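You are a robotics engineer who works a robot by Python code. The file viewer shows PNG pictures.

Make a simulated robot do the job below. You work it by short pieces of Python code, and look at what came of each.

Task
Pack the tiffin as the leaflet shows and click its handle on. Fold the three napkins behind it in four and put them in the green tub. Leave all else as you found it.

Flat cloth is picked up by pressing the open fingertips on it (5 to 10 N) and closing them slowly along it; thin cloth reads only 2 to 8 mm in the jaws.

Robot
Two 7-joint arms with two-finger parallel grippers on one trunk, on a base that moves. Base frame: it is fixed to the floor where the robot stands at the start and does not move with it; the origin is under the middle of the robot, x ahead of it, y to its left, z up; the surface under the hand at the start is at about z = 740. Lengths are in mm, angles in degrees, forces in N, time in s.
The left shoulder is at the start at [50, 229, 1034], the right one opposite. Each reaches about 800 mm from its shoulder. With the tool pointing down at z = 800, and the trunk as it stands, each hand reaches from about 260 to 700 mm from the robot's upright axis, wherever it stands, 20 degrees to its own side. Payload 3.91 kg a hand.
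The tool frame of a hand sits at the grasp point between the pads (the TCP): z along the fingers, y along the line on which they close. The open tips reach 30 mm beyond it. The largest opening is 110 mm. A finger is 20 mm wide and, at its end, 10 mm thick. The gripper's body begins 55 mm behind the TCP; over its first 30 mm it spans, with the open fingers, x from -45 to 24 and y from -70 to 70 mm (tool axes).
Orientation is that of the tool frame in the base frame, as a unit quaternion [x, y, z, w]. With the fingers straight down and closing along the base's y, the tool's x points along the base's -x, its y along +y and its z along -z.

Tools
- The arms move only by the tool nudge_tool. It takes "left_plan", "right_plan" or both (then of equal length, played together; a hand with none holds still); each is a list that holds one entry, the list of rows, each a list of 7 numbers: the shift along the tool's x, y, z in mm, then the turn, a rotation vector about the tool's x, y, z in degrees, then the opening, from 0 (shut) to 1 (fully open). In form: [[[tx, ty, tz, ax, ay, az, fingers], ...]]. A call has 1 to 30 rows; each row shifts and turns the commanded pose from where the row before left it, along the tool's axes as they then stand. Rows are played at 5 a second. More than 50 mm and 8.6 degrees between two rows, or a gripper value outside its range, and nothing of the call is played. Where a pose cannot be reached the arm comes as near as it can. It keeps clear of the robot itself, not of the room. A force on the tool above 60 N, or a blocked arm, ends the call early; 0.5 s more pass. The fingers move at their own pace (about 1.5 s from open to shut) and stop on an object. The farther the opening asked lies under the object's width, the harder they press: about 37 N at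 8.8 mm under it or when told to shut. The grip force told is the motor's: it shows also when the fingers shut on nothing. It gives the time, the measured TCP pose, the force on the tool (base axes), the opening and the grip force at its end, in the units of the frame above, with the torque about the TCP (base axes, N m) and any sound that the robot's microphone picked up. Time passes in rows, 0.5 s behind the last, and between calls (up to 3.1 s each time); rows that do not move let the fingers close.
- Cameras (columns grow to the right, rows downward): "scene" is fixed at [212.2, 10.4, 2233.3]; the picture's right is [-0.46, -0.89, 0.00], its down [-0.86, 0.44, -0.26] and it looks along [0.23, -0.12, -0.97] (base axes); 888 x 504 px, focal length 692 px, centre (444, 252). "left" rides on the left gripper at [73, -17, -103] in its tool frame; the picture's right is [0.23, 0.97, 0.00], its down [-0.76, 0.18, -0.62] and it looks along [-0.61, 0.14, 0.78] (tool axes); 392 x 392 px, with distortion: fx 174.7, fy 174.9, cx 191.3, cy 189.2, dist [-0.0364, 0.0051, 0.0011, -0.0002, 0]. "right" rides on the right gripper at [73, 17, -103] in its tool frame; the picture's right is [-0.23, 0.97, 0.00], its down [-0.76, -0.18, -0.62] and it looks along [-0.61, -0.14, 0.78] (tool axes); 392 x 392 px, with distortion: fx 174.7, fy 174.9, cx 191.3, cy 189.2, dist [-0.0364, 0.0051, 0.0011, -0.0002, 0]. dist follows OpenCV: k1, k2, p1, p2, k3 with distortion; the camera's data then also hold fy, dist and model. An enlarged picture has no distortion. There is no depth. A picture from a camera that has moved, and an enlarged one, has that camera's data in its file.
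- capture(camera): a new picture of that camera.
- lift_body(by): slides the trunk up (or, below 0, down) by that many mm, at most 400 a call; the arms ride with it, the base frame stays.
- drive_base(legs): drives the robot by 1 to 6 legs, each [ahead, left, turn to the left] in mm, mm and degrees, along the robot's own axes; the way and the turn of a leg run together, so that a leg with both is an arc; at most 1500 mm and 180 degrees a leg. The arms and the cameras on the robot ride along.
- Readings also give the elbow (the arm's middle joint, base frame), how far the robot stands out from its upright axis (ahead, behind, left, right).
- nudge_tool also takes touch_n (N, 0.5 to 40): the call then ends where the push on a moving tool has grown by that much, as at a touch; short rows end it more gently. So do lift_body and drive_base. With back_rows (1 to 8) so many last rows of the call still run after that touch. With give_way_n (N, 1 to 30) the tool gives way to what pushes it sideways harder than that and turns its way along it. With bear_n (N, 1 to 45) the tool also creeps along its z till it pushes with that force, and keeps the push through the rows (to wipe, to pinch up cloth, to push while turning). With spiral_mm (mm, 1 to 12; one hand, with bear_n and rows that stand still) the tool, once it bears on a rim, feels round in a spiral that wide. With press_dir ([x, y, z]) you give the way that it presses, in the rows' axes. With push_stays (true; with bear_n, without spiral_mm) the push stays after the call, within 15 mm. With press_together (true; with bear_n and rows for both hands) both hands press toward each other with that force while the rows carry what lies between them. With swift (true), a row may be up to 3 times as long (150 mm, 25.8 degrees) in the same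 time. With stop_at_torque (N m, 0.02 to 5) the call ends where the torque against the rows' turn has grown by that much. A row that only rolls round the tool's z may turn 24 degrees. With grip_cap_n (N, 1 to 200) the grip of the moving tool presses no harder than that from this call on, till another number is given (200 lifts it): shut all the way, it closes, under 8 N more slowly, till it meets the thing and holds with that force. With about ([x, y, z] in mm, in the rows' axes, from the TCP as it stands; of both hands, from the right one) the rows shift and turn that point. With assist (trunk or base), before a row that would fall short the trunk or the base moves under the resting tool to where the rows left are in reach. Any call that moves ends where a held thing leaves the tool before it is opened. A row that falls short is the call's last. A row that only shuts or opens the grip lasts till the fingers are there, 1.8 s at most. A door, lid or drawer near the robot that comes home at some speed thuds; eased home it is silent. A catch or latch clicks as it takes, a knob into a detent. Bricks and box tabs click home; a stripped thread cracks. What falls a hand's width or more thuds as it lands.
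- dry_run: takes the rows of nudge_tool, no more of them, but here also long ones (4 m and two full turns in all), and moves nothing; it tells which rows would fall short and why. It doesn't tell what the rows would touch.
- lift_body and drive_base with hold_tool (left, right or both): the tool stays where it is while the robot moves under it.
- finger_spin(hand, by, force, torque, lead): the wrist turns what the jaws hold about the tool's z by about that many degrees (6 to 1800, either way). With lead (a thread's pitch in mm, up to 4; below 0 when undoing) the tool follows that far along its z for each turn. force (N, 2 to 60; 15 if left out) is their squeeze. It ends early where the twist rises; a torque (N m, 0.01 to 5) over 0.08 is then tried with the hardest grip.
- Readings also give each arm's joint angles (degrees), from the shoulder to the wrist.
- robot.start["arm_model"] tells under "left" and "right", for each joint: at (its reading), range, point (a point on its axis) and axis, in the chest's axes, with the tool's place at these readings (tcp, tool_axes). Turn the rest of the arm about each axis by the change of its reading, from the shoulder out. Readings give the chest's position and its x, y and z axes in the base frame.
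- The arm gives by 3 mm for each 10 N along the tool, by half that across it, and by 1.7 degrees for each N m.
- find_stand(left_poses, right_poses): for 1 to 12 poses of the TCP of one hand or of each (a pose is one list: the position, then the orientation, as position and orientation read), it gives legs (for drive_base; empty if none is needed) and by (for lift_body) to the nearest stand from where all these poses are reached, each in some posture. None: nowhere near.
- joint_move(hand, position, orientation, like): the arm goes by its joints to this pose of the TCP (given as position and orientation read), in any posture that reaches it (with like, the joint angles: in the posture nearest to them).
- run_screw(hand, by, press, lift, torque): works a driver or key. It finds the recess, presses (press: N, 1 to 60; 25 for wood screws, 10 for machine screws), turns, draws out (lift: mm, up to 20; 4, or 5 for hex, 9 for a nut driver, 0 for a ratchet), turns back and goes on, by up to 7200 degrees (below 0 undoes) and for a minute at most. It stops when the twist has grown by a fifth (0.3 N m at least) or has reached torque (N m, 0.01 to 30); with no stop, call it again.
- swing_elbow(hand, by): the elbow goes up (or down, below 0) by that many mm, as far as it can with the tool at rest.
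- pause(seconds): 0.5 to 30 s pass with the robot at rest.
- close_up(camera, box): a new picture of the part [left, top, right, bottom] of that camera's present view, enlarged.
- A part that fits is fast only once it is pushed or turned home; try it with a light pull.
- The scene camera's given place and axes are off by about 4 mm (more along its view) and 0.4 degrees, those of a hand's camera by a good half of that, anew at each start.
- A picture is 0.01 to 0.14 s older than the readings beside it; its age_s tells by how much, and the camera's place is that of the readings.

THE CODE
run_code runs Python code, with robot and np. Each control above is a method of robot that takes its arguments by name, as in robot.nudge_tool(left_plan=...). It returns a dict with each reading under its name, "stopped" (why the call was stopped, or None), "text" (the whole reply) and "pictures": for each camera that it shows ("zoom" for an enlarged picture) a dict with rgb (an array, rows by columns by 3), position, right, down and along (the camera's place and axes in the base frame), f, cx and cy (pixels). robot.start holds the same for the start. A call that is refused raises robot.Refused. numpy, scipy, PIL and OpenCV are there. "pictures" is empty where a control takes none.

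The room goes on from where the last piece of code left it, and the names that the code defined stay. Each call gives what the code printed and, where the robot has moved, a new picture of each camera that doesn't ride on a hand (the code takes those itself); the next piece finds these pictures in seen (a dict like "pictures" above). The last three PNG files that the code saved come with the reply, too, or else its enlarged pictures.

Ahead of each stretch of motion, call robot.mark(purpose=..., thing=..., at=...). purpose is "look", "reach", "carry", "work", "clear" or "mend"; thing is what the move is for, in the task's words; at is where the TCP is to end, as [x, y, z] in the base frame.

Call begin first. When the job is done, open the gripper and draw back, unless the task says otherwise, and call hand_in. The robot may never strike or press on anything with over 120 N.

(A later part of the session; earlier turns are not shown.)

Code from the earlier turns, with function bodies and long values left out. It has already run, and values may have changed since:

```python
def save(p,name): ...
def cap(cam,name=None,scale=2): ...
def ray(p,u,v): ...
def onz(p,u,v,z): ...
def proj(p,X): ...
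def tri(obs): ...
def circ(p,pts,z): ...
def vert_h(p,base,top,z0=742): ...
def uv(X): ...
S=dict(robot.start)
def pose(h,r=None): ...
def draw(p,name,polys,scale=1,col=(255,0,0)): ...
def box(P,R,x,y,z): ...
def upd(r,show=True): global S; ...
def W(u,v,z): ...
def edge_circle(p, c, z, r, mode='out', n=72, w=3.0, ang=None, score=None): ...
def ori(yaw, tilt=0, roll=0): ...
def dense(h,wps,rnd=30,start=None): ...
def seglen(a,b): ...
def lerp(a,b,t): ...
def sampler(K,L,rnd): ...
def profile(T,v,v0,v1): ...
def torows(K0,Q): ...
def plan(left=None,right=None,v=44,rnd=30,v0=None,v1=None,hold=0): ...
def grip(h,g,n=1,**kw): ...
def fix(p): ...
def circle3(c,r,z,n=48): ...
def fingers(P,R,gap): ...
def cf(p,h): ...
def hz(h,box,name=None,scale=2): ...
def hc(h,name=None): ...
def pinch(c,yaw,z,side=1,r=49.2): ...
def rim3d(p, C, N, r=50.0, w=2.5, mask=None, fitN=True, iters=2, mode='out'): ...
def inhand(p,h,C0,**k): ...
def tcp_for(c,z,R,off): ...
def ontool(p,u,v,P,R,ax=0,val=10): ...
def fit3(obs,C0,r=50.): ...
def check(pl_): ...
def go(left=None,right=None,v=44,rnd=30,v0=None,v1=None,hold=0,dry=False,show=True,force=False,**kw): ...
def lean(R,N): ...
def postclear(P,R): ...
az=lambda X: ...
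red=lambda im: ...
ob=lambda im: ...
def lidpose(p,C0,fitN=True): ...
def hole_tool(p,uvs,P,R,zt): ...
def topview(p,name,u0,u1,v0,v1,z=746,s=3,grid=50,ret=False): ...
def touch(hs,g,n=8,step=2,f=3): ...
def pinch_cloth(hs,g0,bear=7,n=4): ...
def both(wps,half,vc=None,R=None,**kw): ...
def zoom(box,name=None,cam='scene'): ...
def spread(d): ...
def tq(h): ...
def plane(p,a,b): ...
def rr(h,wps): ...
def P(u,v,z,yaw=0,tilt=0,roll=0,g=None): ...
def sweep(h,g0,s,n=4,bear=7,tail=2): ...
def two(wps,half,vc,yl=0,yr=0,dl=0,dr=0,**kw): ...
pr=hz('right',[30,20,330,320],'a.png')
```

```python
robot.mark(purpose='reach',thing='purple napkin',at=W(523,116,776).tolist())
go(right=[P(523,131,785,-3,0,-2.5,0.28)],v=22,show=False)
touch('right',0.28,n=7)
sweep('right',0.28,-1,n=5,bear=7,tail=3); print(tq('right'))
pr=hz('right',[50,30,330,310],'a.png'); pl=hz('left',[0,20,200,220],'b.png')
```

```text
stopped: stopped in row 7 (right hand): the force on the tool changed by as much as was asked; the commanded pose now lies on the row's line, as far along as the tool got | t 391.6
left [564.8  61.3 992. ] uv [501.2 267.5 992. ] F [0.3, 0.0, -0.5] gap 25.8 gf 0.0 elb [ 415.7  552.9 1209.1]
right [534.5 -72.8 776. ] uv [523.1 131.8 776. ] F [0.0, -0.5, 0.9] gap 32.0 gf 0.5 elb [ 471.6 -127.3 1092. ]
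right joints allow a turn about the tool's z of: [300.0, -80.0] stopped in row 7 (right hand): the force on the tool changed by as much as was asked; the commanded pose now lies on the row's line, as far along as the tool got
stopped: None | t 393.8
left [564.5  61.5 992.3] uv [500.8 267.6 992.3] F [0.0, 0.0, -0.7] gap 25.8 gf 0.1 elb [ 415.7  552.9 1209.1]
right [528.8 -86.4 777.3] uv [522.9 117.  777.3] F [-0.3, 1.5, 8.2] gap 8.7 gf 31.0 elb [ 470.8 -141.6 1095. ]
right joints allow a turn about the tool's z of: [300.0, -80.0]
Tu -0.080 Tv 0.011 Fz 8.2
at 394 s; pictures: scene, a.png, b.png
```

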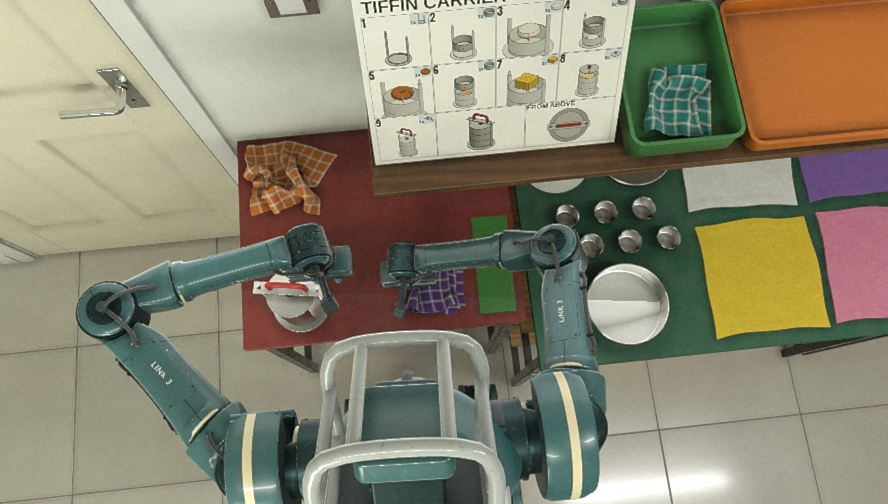

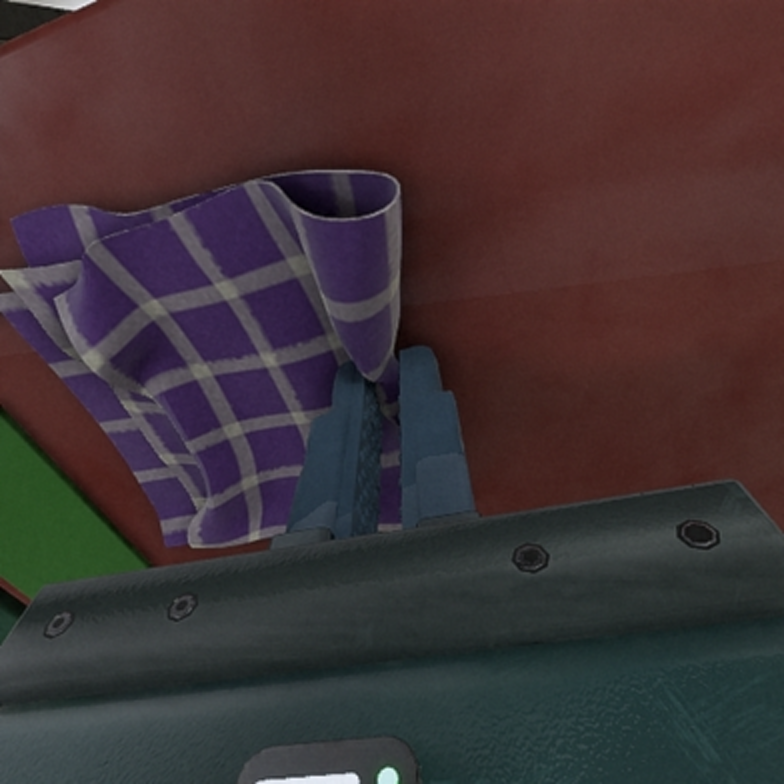

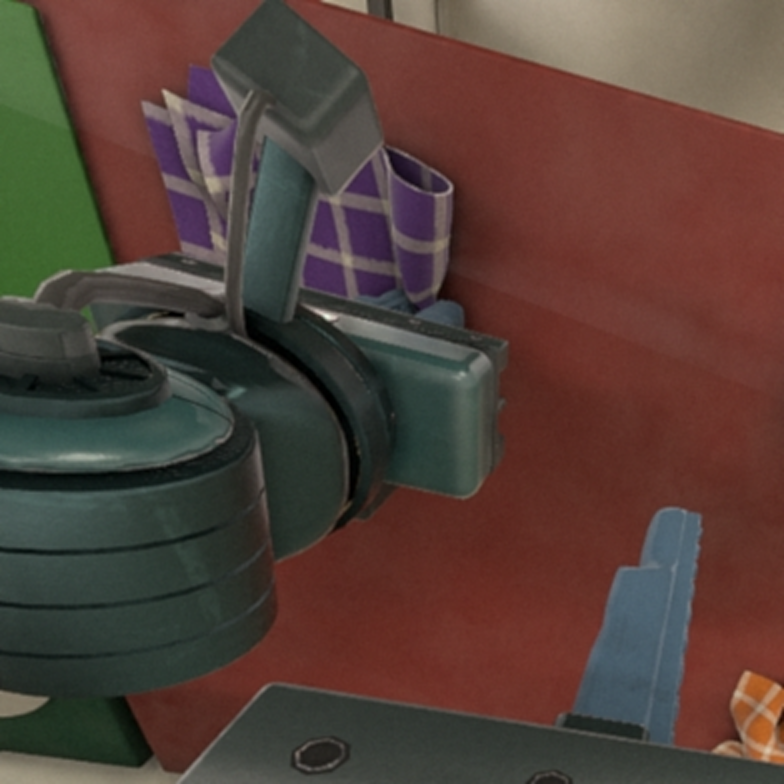

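```python
robot.mark(purpose='carry',thing='purple napkin',at=W(521,85,835).tolist())
go(right=[P(523,114,797,-3,0,0,0.0),P(521,90,835,-2)],v=18,v0=6)
pr=hz('right',[70,40,310,280],'a.png'); pl=hz('left',[20,20,160,160],'b.png');ps=fix(zoom([370,230,490,330],'c.png'))
```

```text
stopped: None | t 395.3
left [564.9  61.3 992.1] uv [501.3 267.6 992.1] F [0.0, 0.0, -0.6] gap 25.8 gf 0.1 elb [ 415.7  552.9 1209.1]
right [ 515.3 -112.5  831.8] uv [520.1  87.8 831.8] F [0.3, -0.5, -0.3] gap 7.8 gf 28.2 elb [ 470.3 -189.5 1127.9]
right joints allow a turn about the tool's z of: [300.0, -80.0]
at 395 s; pictures: scene, a.png, b.png, c.png
```

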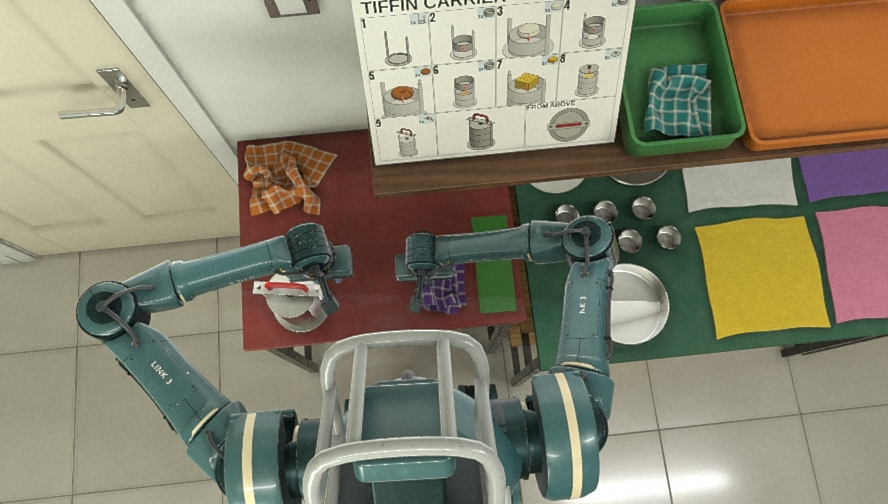

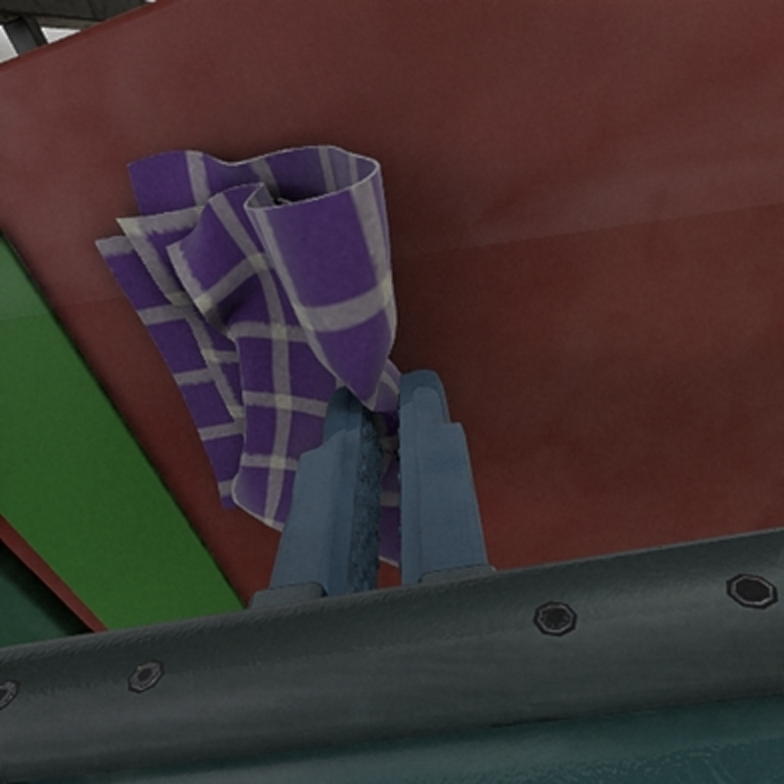

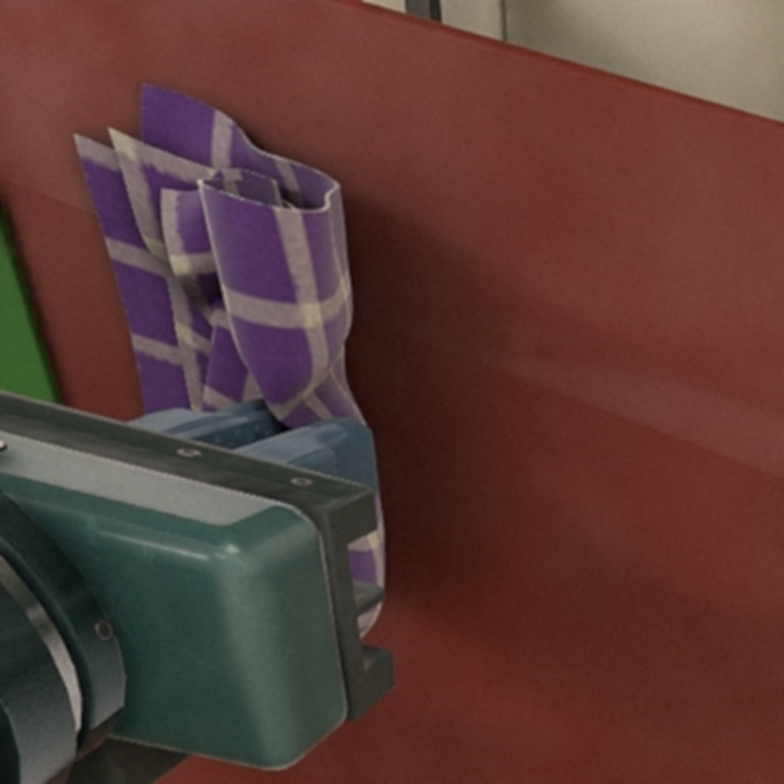

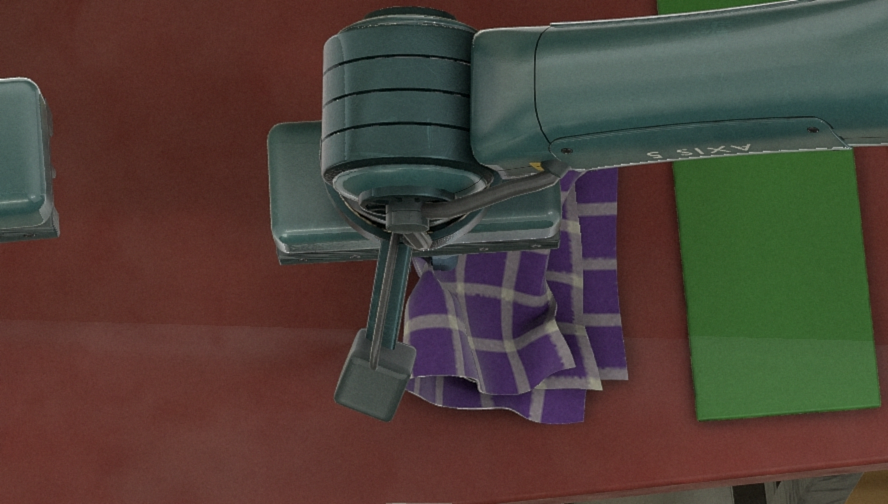

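```python
robot.mark(purpose='carry',thing='purple napkin',at=W(518,45,1005).tolist())
go(right=[P(520,62,872,0,0,0,0.0),P(518,45,925)],v=22,show=False)
upd(robot.lift_body(by=float(min(95,S['trunk travel left (down, up)'][1]-1))))
print(S['chest position'])
pr=hz('right',[90,40,290,240],'a.png'); pl=hz('left',[0,20,160,180],'b.png'); ps=fix(zoom([390,210,500,330],'c.png'))
```

```text
stopped: None | t 398.9
left [ 565.4   61.4 1078.2] uv [ 501.7  267.8 1078.2] F [0.4, -0.1, -0.6] gap 25.8 gf 0.1 elb [ 415.6  552.8 1296. ]
right [ 498.3 -151.6 1011.2] uv [ 518.9   45.2 1011.2] F [-0.1, -0.4, -0.3] gap 7.8 gf 27.8 elb [ 458.2 -241.5 1270.2]

[166.5, 68.5, 1281.6]
at 400 s; pictures: scene, a.png, b.png, c.png
```

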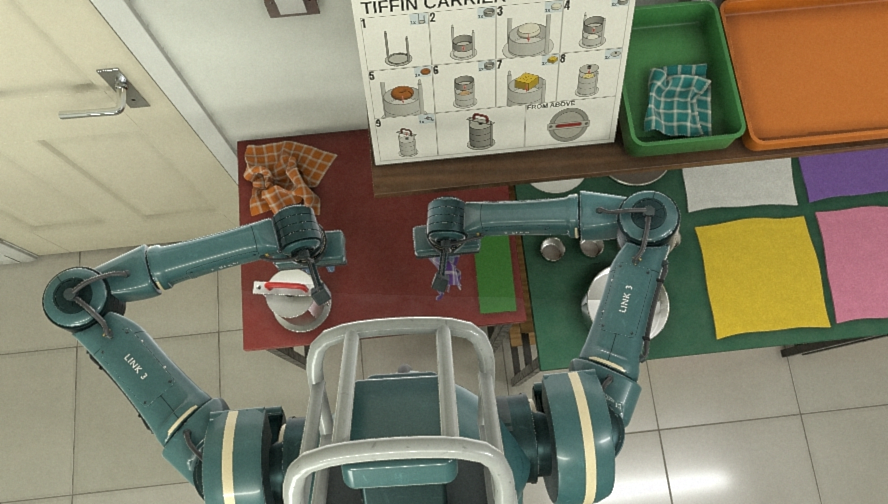

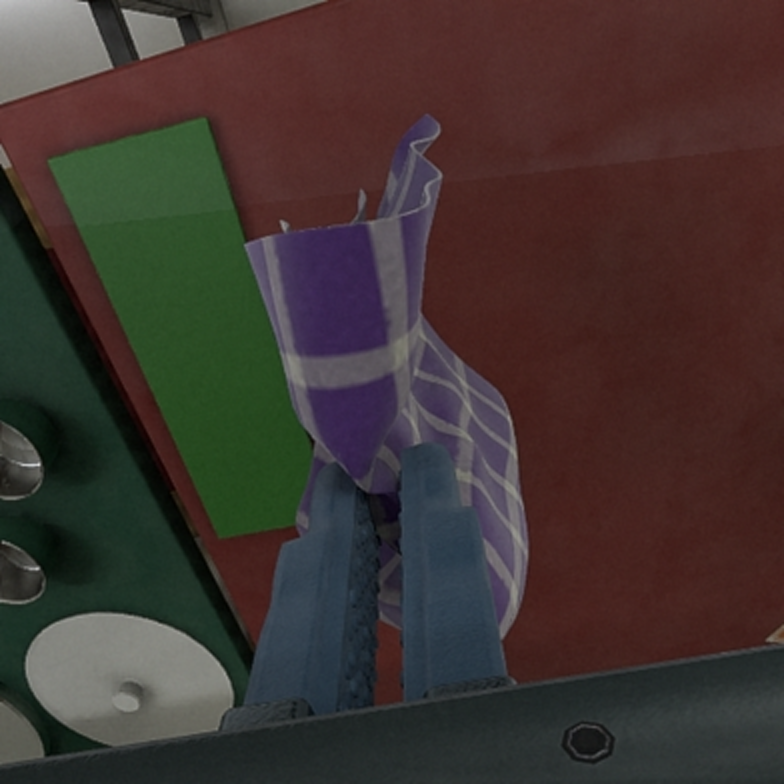

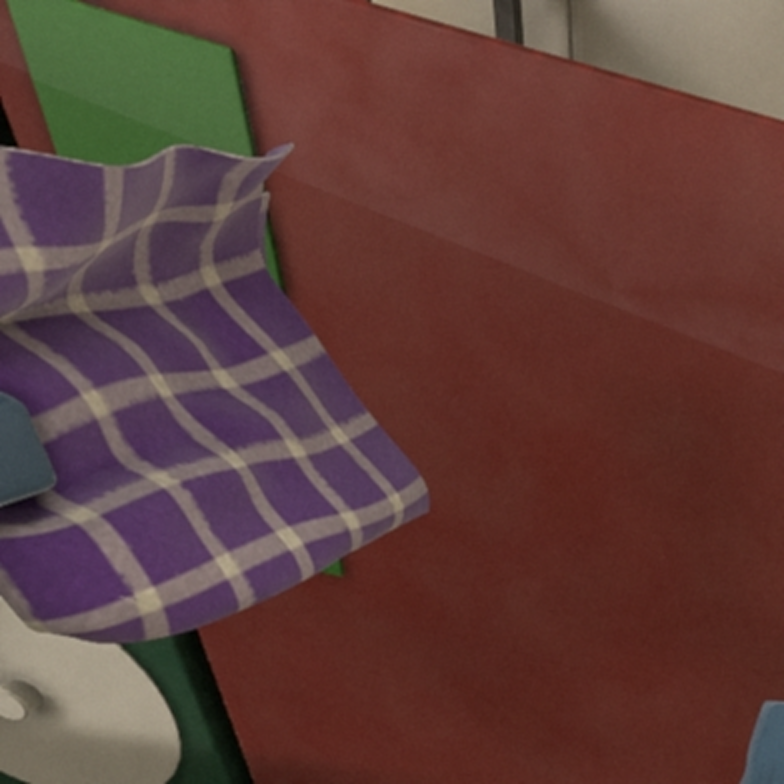

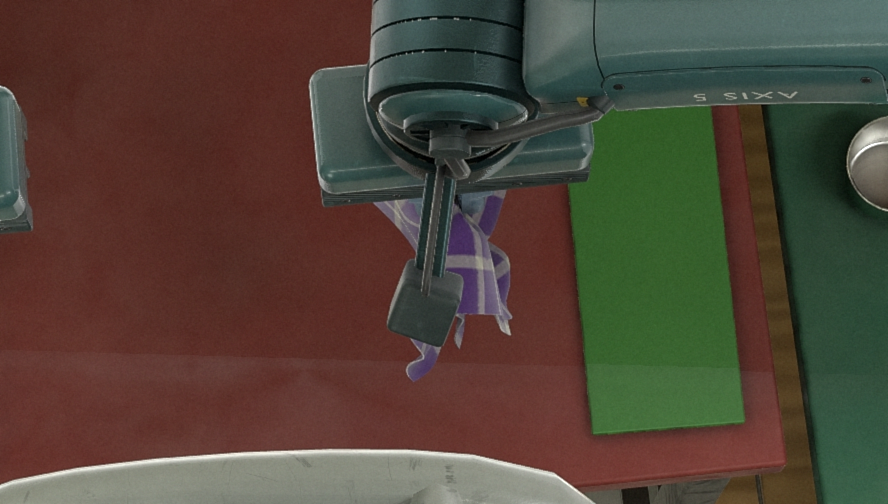

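```python
T=uv(pose('right')[0])
for obs in ([(pr,428/2,115/2),(pl,293/2,144/2),(ps,412,380)],[(pr,362/2,188/2),(pl,266/2,192/2),(ps,459,348)],[(pr,284/2,220/2),(ps,510,334)],[(pr,508/2,400/2),(pl,429/2,508/2)]):
    X,e=tri(obs);print(uv(X)-T,e)
o,d=ray(pl,429/2,508/2)
for z in (855,865,875): print(uv(onz(pl,429/2,508/2,z))-T)
```

```text
[ -61.1   22.2 -140.1] [3.1, 1.6, 3.7]
[ -44.    -2.8 -162.8] [2.1, 1.6, 2.7]
[ -40.5  -30.2 -164.5] [0.8, 0.8]
[  44.8   38.4 -155.2] [3.5, 3.5]
[  49.1   37.  -156.2]
[  44.8   42.2 -146.2]
[  40.6   47.3 -136.2]
at 400 s; pictures: none, as the robot has not moved
```

```python
pa=[P(515,-110,1200,-10,0,0,0.0),P(555,-330,1342,-30,5,-8),P(690,-390,1335,-30,13,-20)]
for yaw,tilt in ((-27,10),(-30,10),(-30,13),(-33,13)):
    pb=[P(708,-398,1312,yaw,tilt+2,-24),P(710,-420,1284,yaw,tilt,-25),P(710,-440,1268,yaw,tilt,-25),P(716,-410,1245,yaw+3,9,-18),P(722,-372,1200,-20,7,-8)]
    print(yaw,tilt,end=' ');rr('right',pa+pb)
```

```text
-27 10 31 rows; right hand would fall short: row 13 (row 13: joint 7 at its end (1 is at the shoulder); short by 19.0 mm and 1.0 degrees; another posture of the arm reaches the last pose; with assist the robot looks for a place from which the rows are in reach)
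-30 10 31 rows; right hand would fall short: row 13 (row 13: joint 7 at its end (1 is at the shoulder); short by 26.0 mm and 1.0 degrees; another posture of the arm reaches the last pose; with assist the robot looks for a place from which the rows are in reach)
-30 13 31 rows; every row is in reach
-33 13 31 rows; every row is in reach
at 400 s; pictures: scene
```

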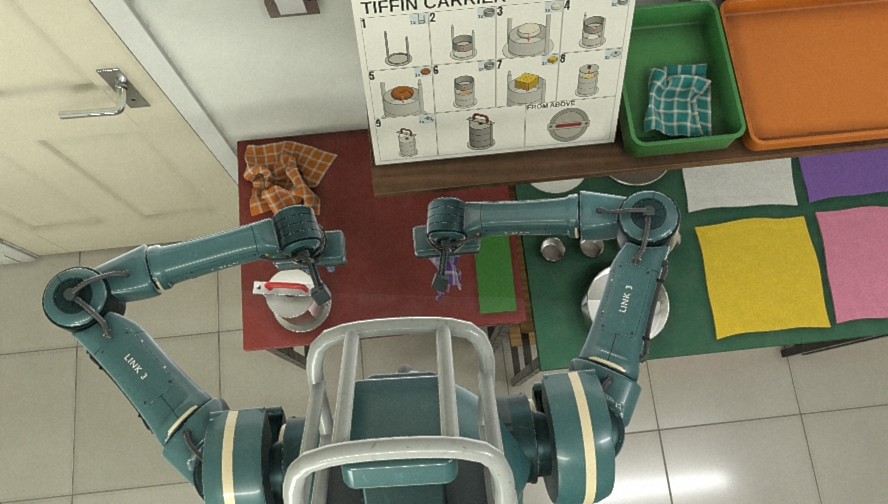

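```python
pa=[P(515,-110,1200,-10,0,0,0.0),P(555,-325,1342,-30,5,-8),P(670,-372,1340,-30,13,-20),P(704,-388,1325,-30,15,-24)]
robot.mark(purpose='carry',thing='purple napkin',at=pa[-1][0].tolist())
go(right=pa,v=32,rnd=50)
pr=hz('right',[60,10,330,280],'a.png'); pt=fix(zoom([610,20,770,170],'c.png'))
```

```text
stopped: None | t 404.8
left [ 565.2   61.2 1079.1] uv [ 501.6  267.6 1079.1] F [0.1, -0.1, -0.8] gap 25.8 gf 0.0 elb [ 415.7  552.8 1297. ]
right [ 509.7 -622.7 1324.3] uv [ 705.2 -387.7 1324.3] F [0.1, 0.0, 0.5] gap 7.8 gf 27.7 elb [ 412.7 -265.3 1409.1]
right joints allow a turn about the tool's z of: [330.0, -10.0]
at 405 s; pictures: scene, a.png, c.png
```

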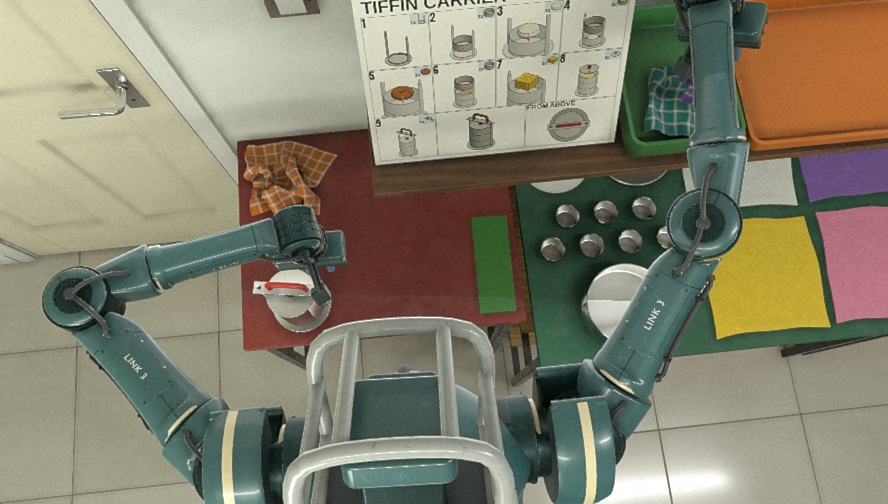

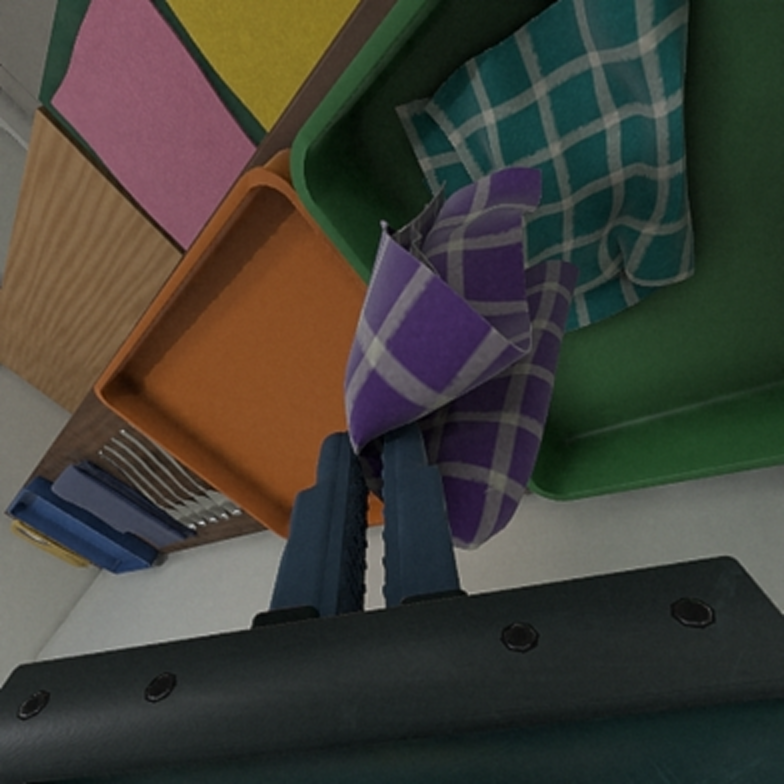

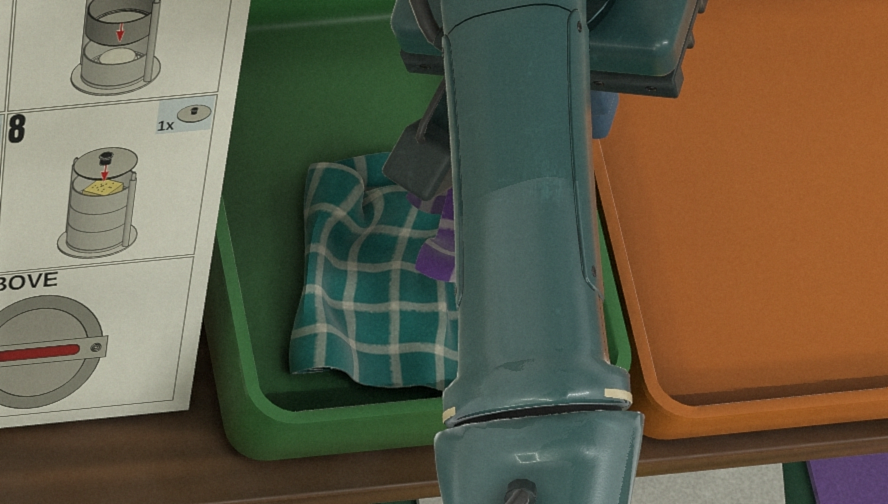

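```python
T=uv(pose('right')[0])
for obs in ([(pr,539/2,172/2),(pt,416,267)],[(pr,577/2,265/2),(pt,407,198)]):
    X,e=tri(obs);print(uv(X),uv(X)-T,e)
for a in ((444,186),(384,222)):
    print([np.round(uv(onz(pr,a[0]/2,a[1]/2,z))[:2]) for z in (1165,1180,1200)])
pr=hz('right',[150,40,290,200],'a.png')
```

```text
[ 691.6 -363.3 1191.6] [ -13.6   24.4 -132.7] [2.8, 2.8]
[ 715.6 -355.4 1219.1] [  10.4   32.3 -105.2] [1.9, 1.9]
[array([ 681., -404.]), array([ 679., -397.]), array([ 675., -387.])]
[array([ 676., -436.]), array([ 674., -427.]), array([ 671., -414.])]
at 406 s; pictures: a.png
```

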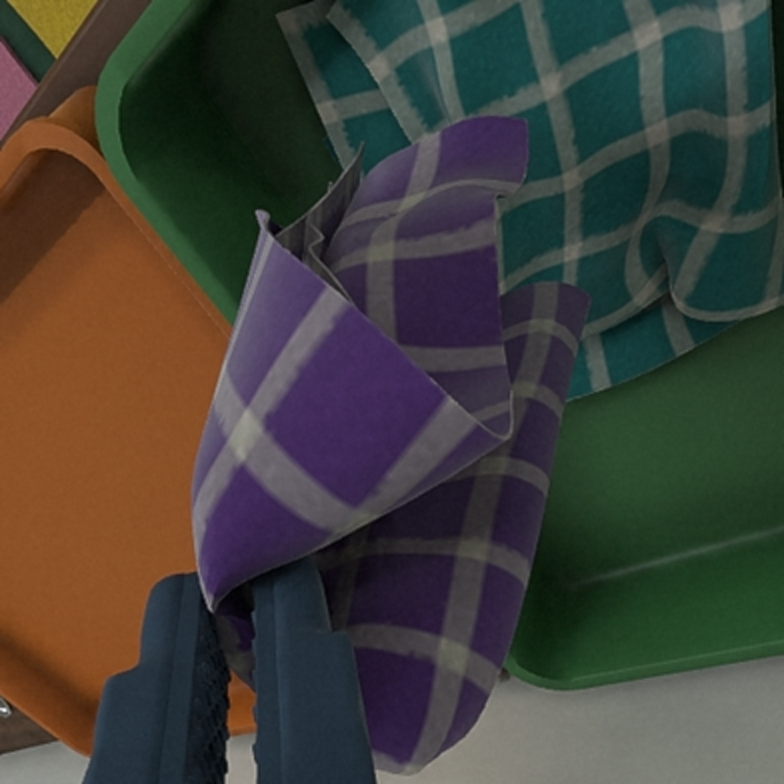

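```python
for yaw,tilt,roll in ((-30,14,-25),(-33,15,-25),(-35,17,-25)):
    pb=[P(704,-405,1292,yaw,tilt,roll),P(702,-440,1280,yaw,tilt,roll),P(700,-464,1266,yaw,tilt,roll),P(706,-432,1250,yaw+3,tilt-2,-20),P(716,-385,1212,-22,8,-10)]
    t=check(plan(None,pb,18,10));print(yaw,tilt,t[:120])
    if 'every row' in t: break
robot.mark(purpose='carry',thing='purple napkin',at=W(722,-348,1150).tolist())
go(right=pb,v=18,rnd=10)
pr=hz('right',[60,10,330,280],'a.png'); pt=fix(zoom([610,20,770,170],'c.png')); topview(pr,'b.png',620,860,-500,-260,z=1120,s=3.2,grid=25)
```

```text
-30 14 every row is in reach
stopped: None | t 409.1
left [ 565.2   61.3 1079.1] uv [ 501.6  267.7 1079.1] F [0.2, 0.0, -0.7] gap 25.8 gf 0.0 elb [ 415.8  552.9 1296. ]
right [ 521.1 -624.8 1212.4] uv [ 716.5 -385.4 1212.4] F [-0.1, -0.3, -0.1] gap 7.8 gf 28.1 elb [ 410.6 -297.4 1357.9]
right joints allow a turn about the tool's z of: [330.0, 0.0]
at 409 s; pictures: scene, a.png, c.png, b.png
```

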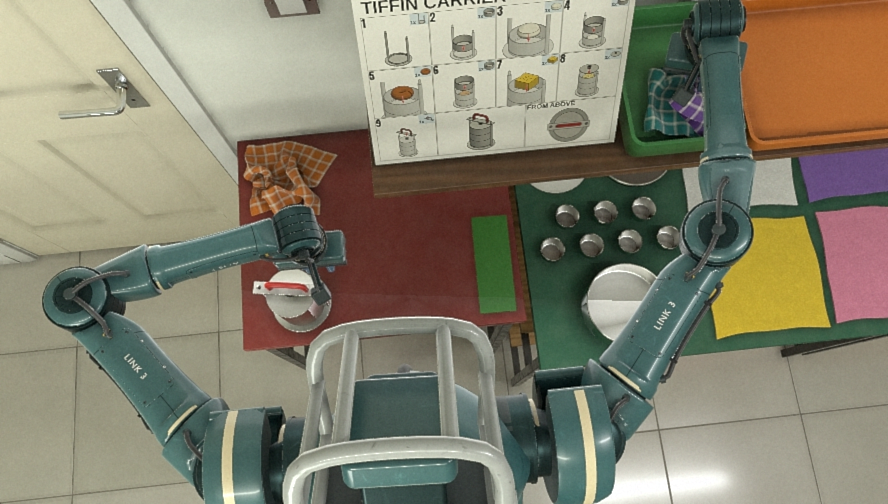

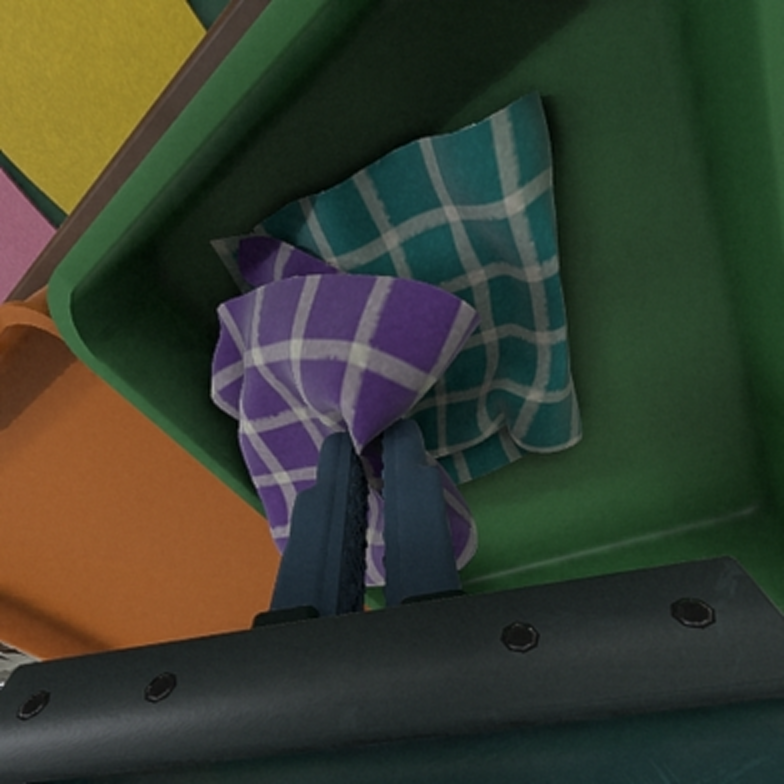

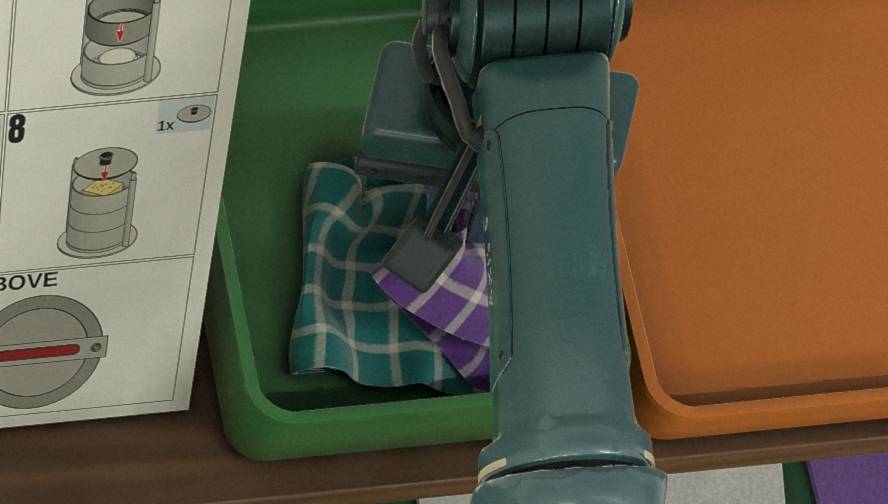

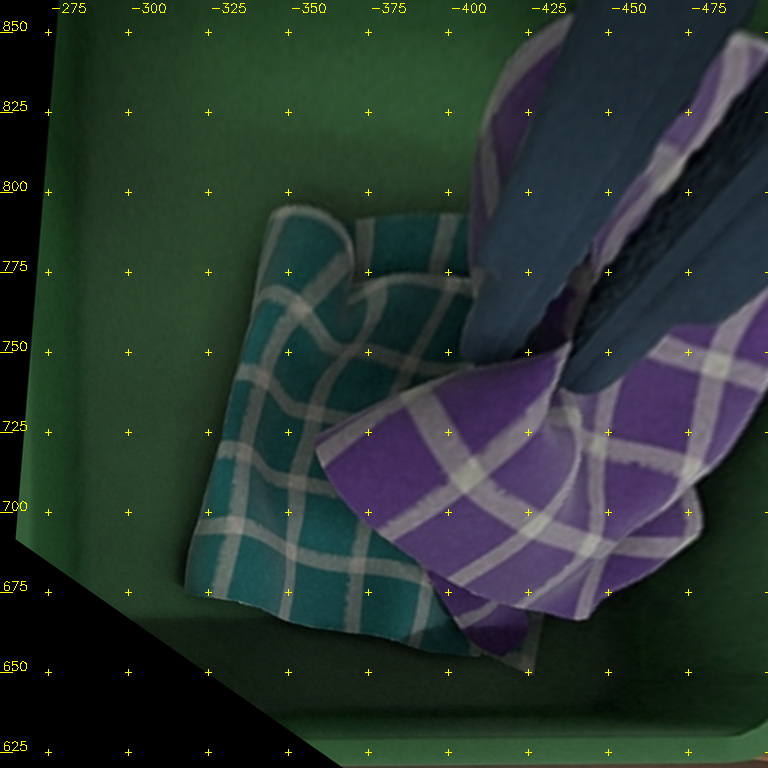

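```python
go(right=[P(722,-358,1178,-18,7,-3,0.0),P(724,-342,1153,-16,6,2)],v=14,rnd=10)
pr=hz('right',[60,30,330,300],'a.png'); pt=fix(zoom([610,30,750,170],'c.png')); topview(pr,'b.png',620,860,-500,-260,z=1120,s=3.2,grid=25)
```

```text
stopped: None | t 411.1
left [ 565.2   61.2 1079.1] uv [ 501.6  267.6 1079.1] F [0.3, 0.1, -0.7] gap 25.8 gf 0.1 elb [ 415.8  552.9 1296. ]
right [ 543.9 -587.4 1152.8] uv [ 723.7 -342.2 1152.8] F [-0.2, -0.6, 0.2] gap 7.8 gf 28.1 elb [ 403.8 -312.9 1329.1]
right joints allow a turn about the tool's z of: [340.0, 0.0]
at 411 s; pictures: scene, a.png, c.png, b.png
```

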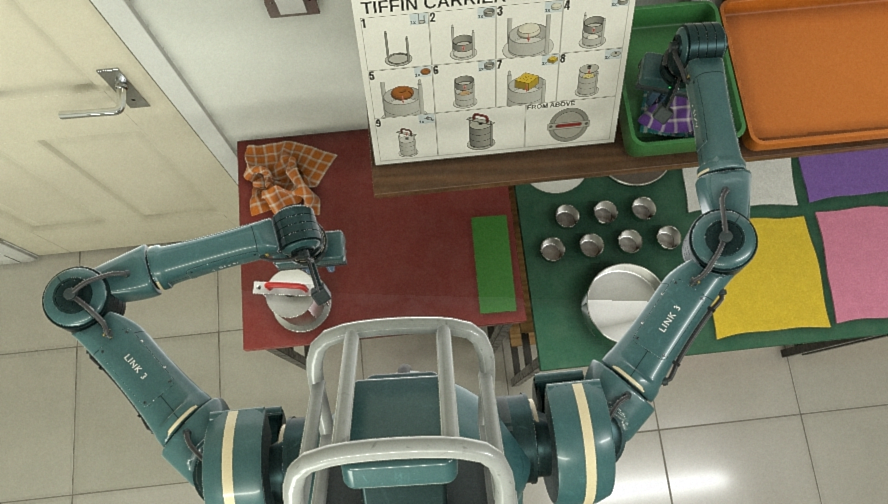

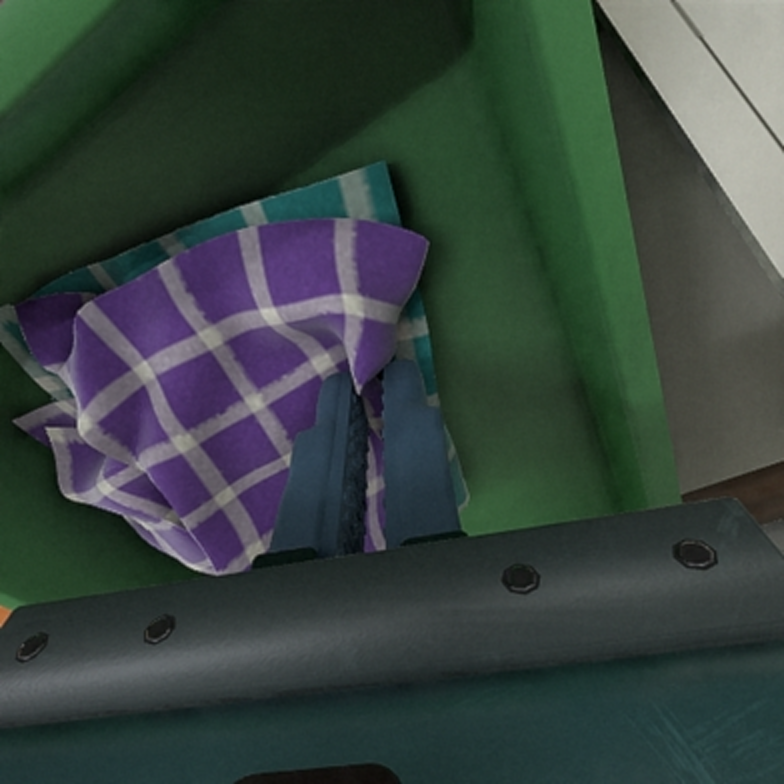

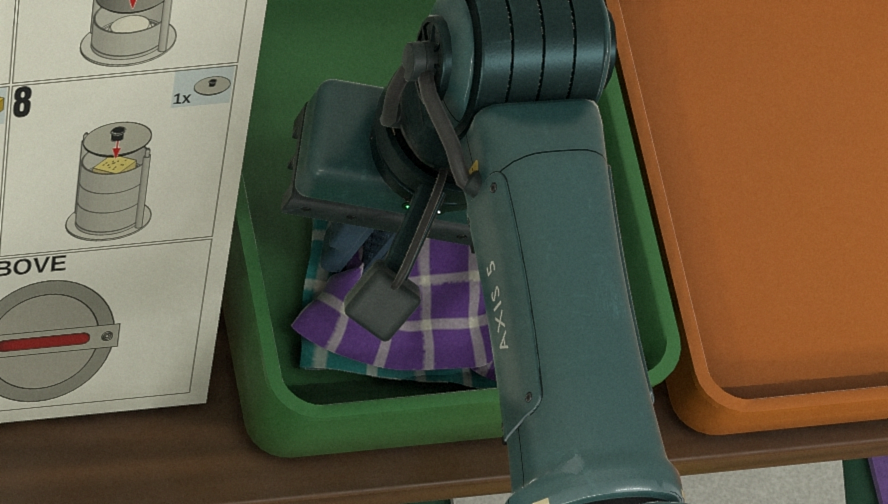

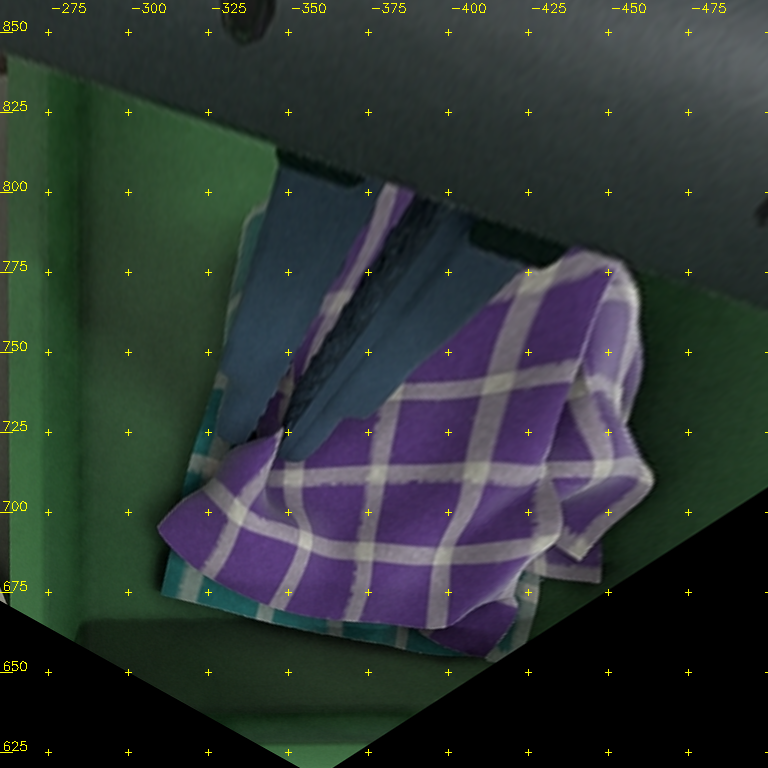

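```python
robot.mark(purpose='clear',thing='purple napkin',at=W(714,-375,1195).tolist())
grip('right',0.26)
go(right=[P(721,-345,1182,-17,6,2,0.26),P(714,-375,1195,-19,6,0,0.4)],v=20,rnd=10)
pr=hz('right',[60,30,330,300],'a.png'); pt=fix(zoom([610,30,750,170],'c.png')); topview(pr,'b.png',620,860,-500,-260,z=1125,s=3.2,grid=25)
```

```text
stopped: None | t 411.8
left [ 565.2   61.3 1079. ] uv [ 501.6  267.7 1079. ] F [0.7, -0.1, -0.7] gap 25.8 gf 0.0 elb [ 415.8  552.9 1296. ]
right [ 544.1 -587.3 1152.5] uv [ 723.9 -342.  1152.5] F [-0.3, -0.2, -0.1] gap 29.0 gf 0.1 elb [ 403.8 -312.9 1329.1]
right joints allow a turn about the tool's z of: [340.0, 0.0]
stopped: None | t 413.6
left [ 565.2   61.3 1079. ] uv [ 501.6  267.7 1079. ] F [0.4, -0.2, -0.8] gap 25.8 gf 0.1 elb [ 415.8  552.9 1296. ]
right [ 523.  -614.3 1194.7] uv [ 714.4 -374.9 1194.7] F [0.0, 0.2, -0.1] gap 44.9 gf 0.0 elb [ 402.6 -310.2 1345. ]
right joints allow a turn about the tool's z of: [340.0, 0.0]
at 414 s; pictures: scene, a.png, c.png, b.png
```

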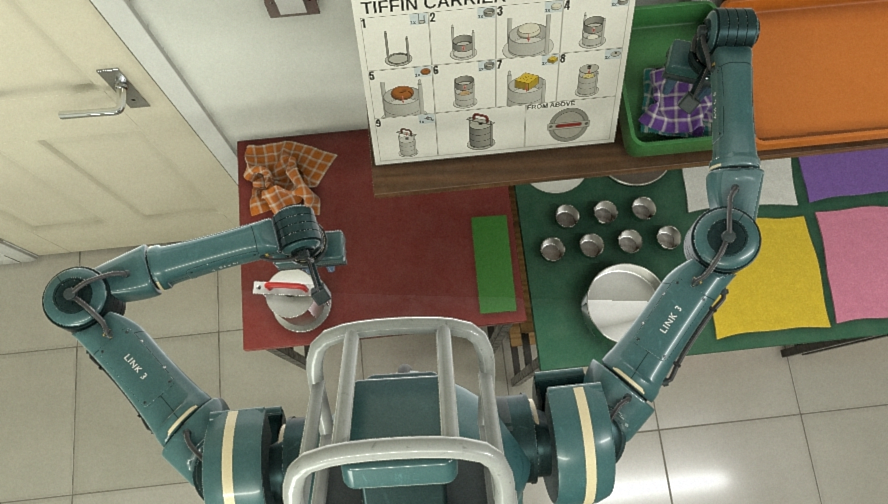

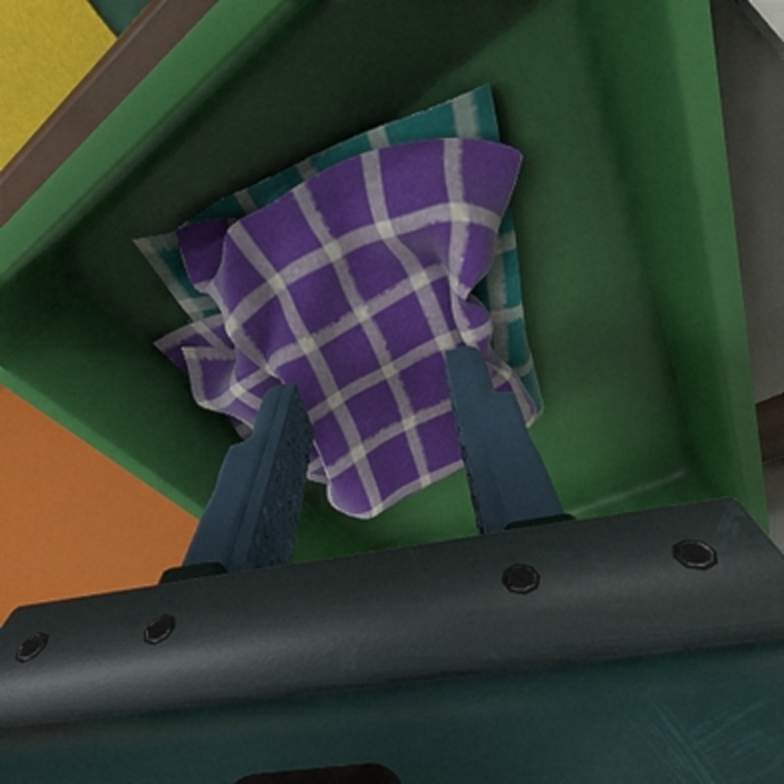

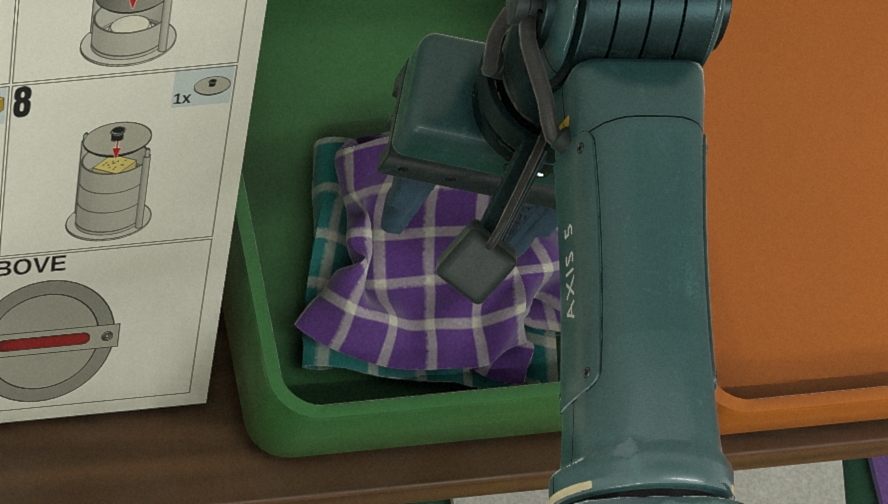

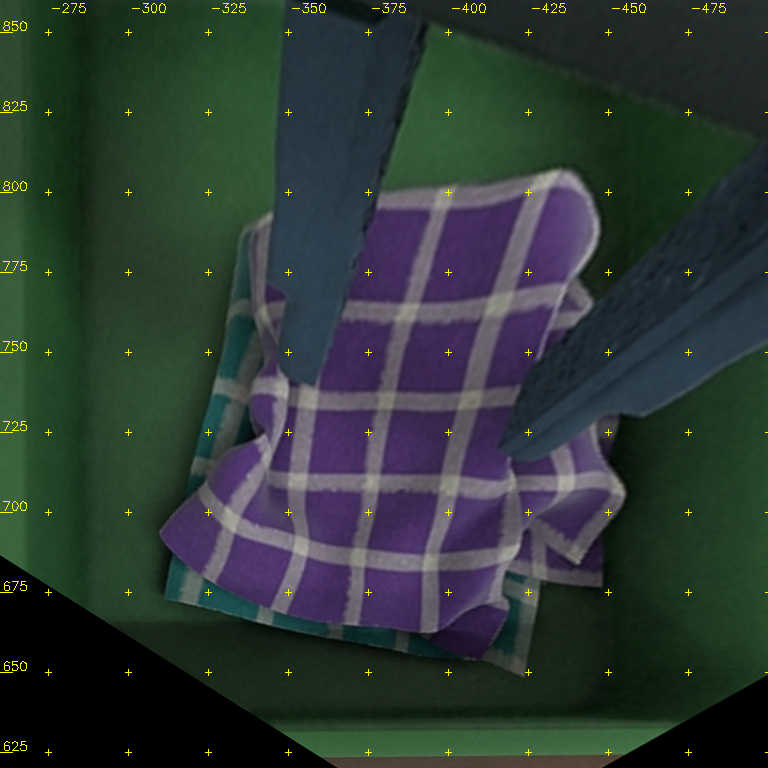

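```python
pr=hz('right',[100,80,220,220],'a.png'); pr2=hz('right',[170,60,280,200],'b.png'); pt=fix(zoom([635,60,725,145],'c.png'))
```

```text
at 414 s; pictures: a.png, b.png, c.png
```

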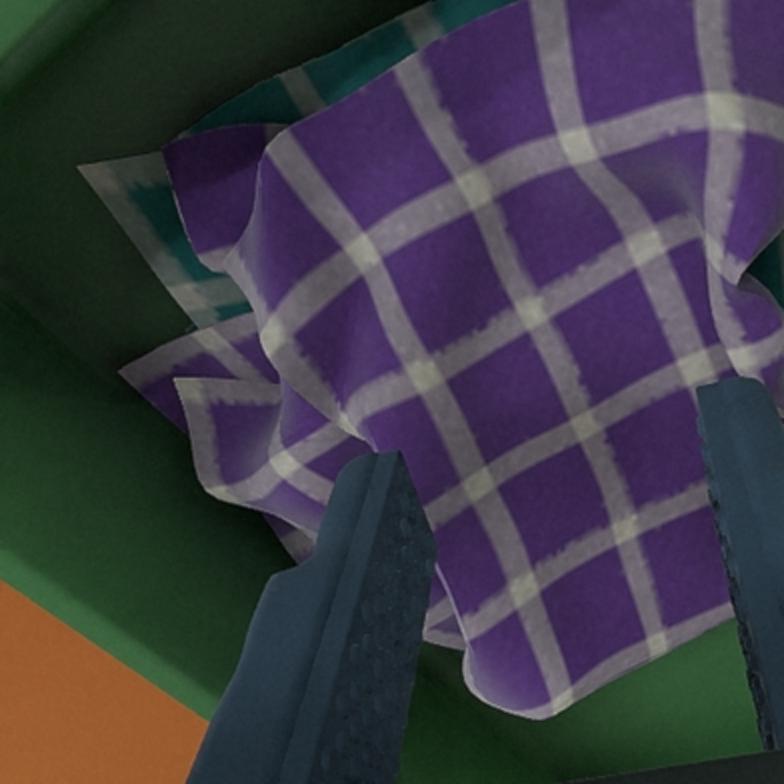

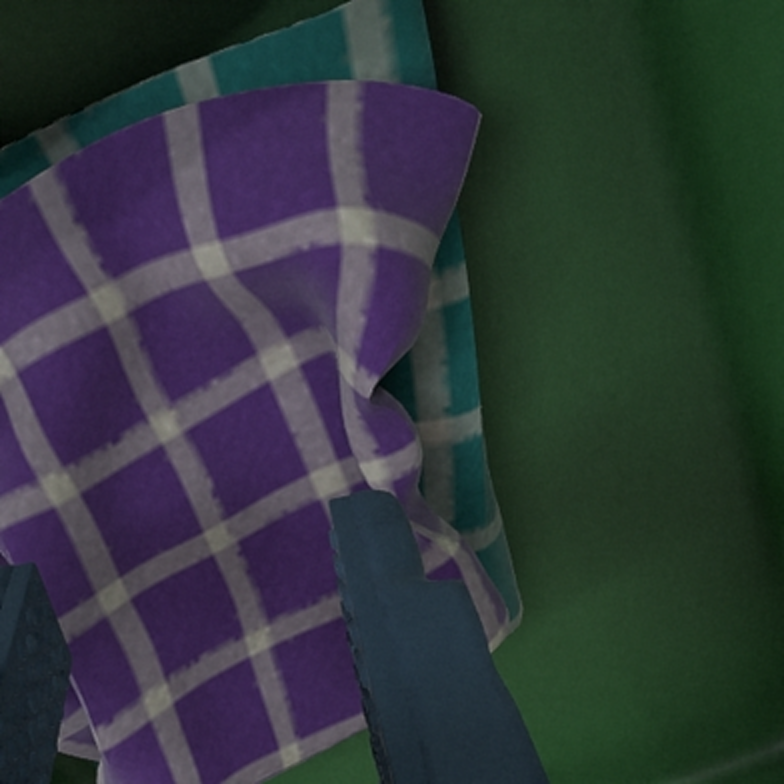

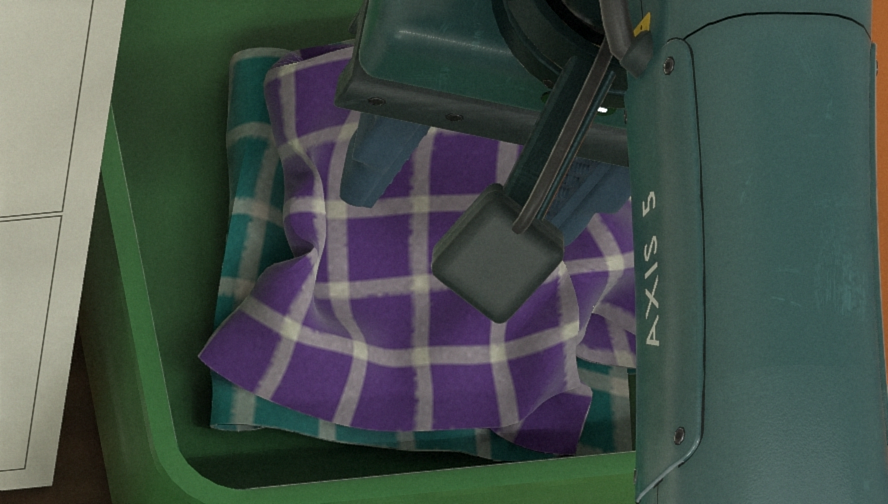

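```python
prA=pr; prB=hz('right',[60,30,330,300])
robot.mark(purpose='clear',thing='purple napkin',at=W(590,-270,1230).tolist())
go(right=[P(700,-372,1225,-22,6,0,0.4),P(590,-270,1230,-20,0,0,0.3)],v=40,rnd=30)
pt=fix(zoom([635,55,735,150],'c.png')); prC=hc('right','b.png')
```

```text
stopped: None | t 415.5
left [ 565.2   61.3 1079.1] uv [ 501.6  267.7 1079.1] F [0.0, -0.1, -0.5] gap 25.8 gf 0.1 elb [ 415.8  552.9 1296. ]
right [ 445.5 -471.1 1231.1] uv [ 589.1 -271.  1231.1] F [-0.4, -0.7, 0.1] gap 33.4 gf 0.0 elb [ 315.1 -373.4 1355.2]
right joints allow a turn about the tool's z of: [310.0, -30.0]
at 415 s; pictures: scene, c.png, b.png
```

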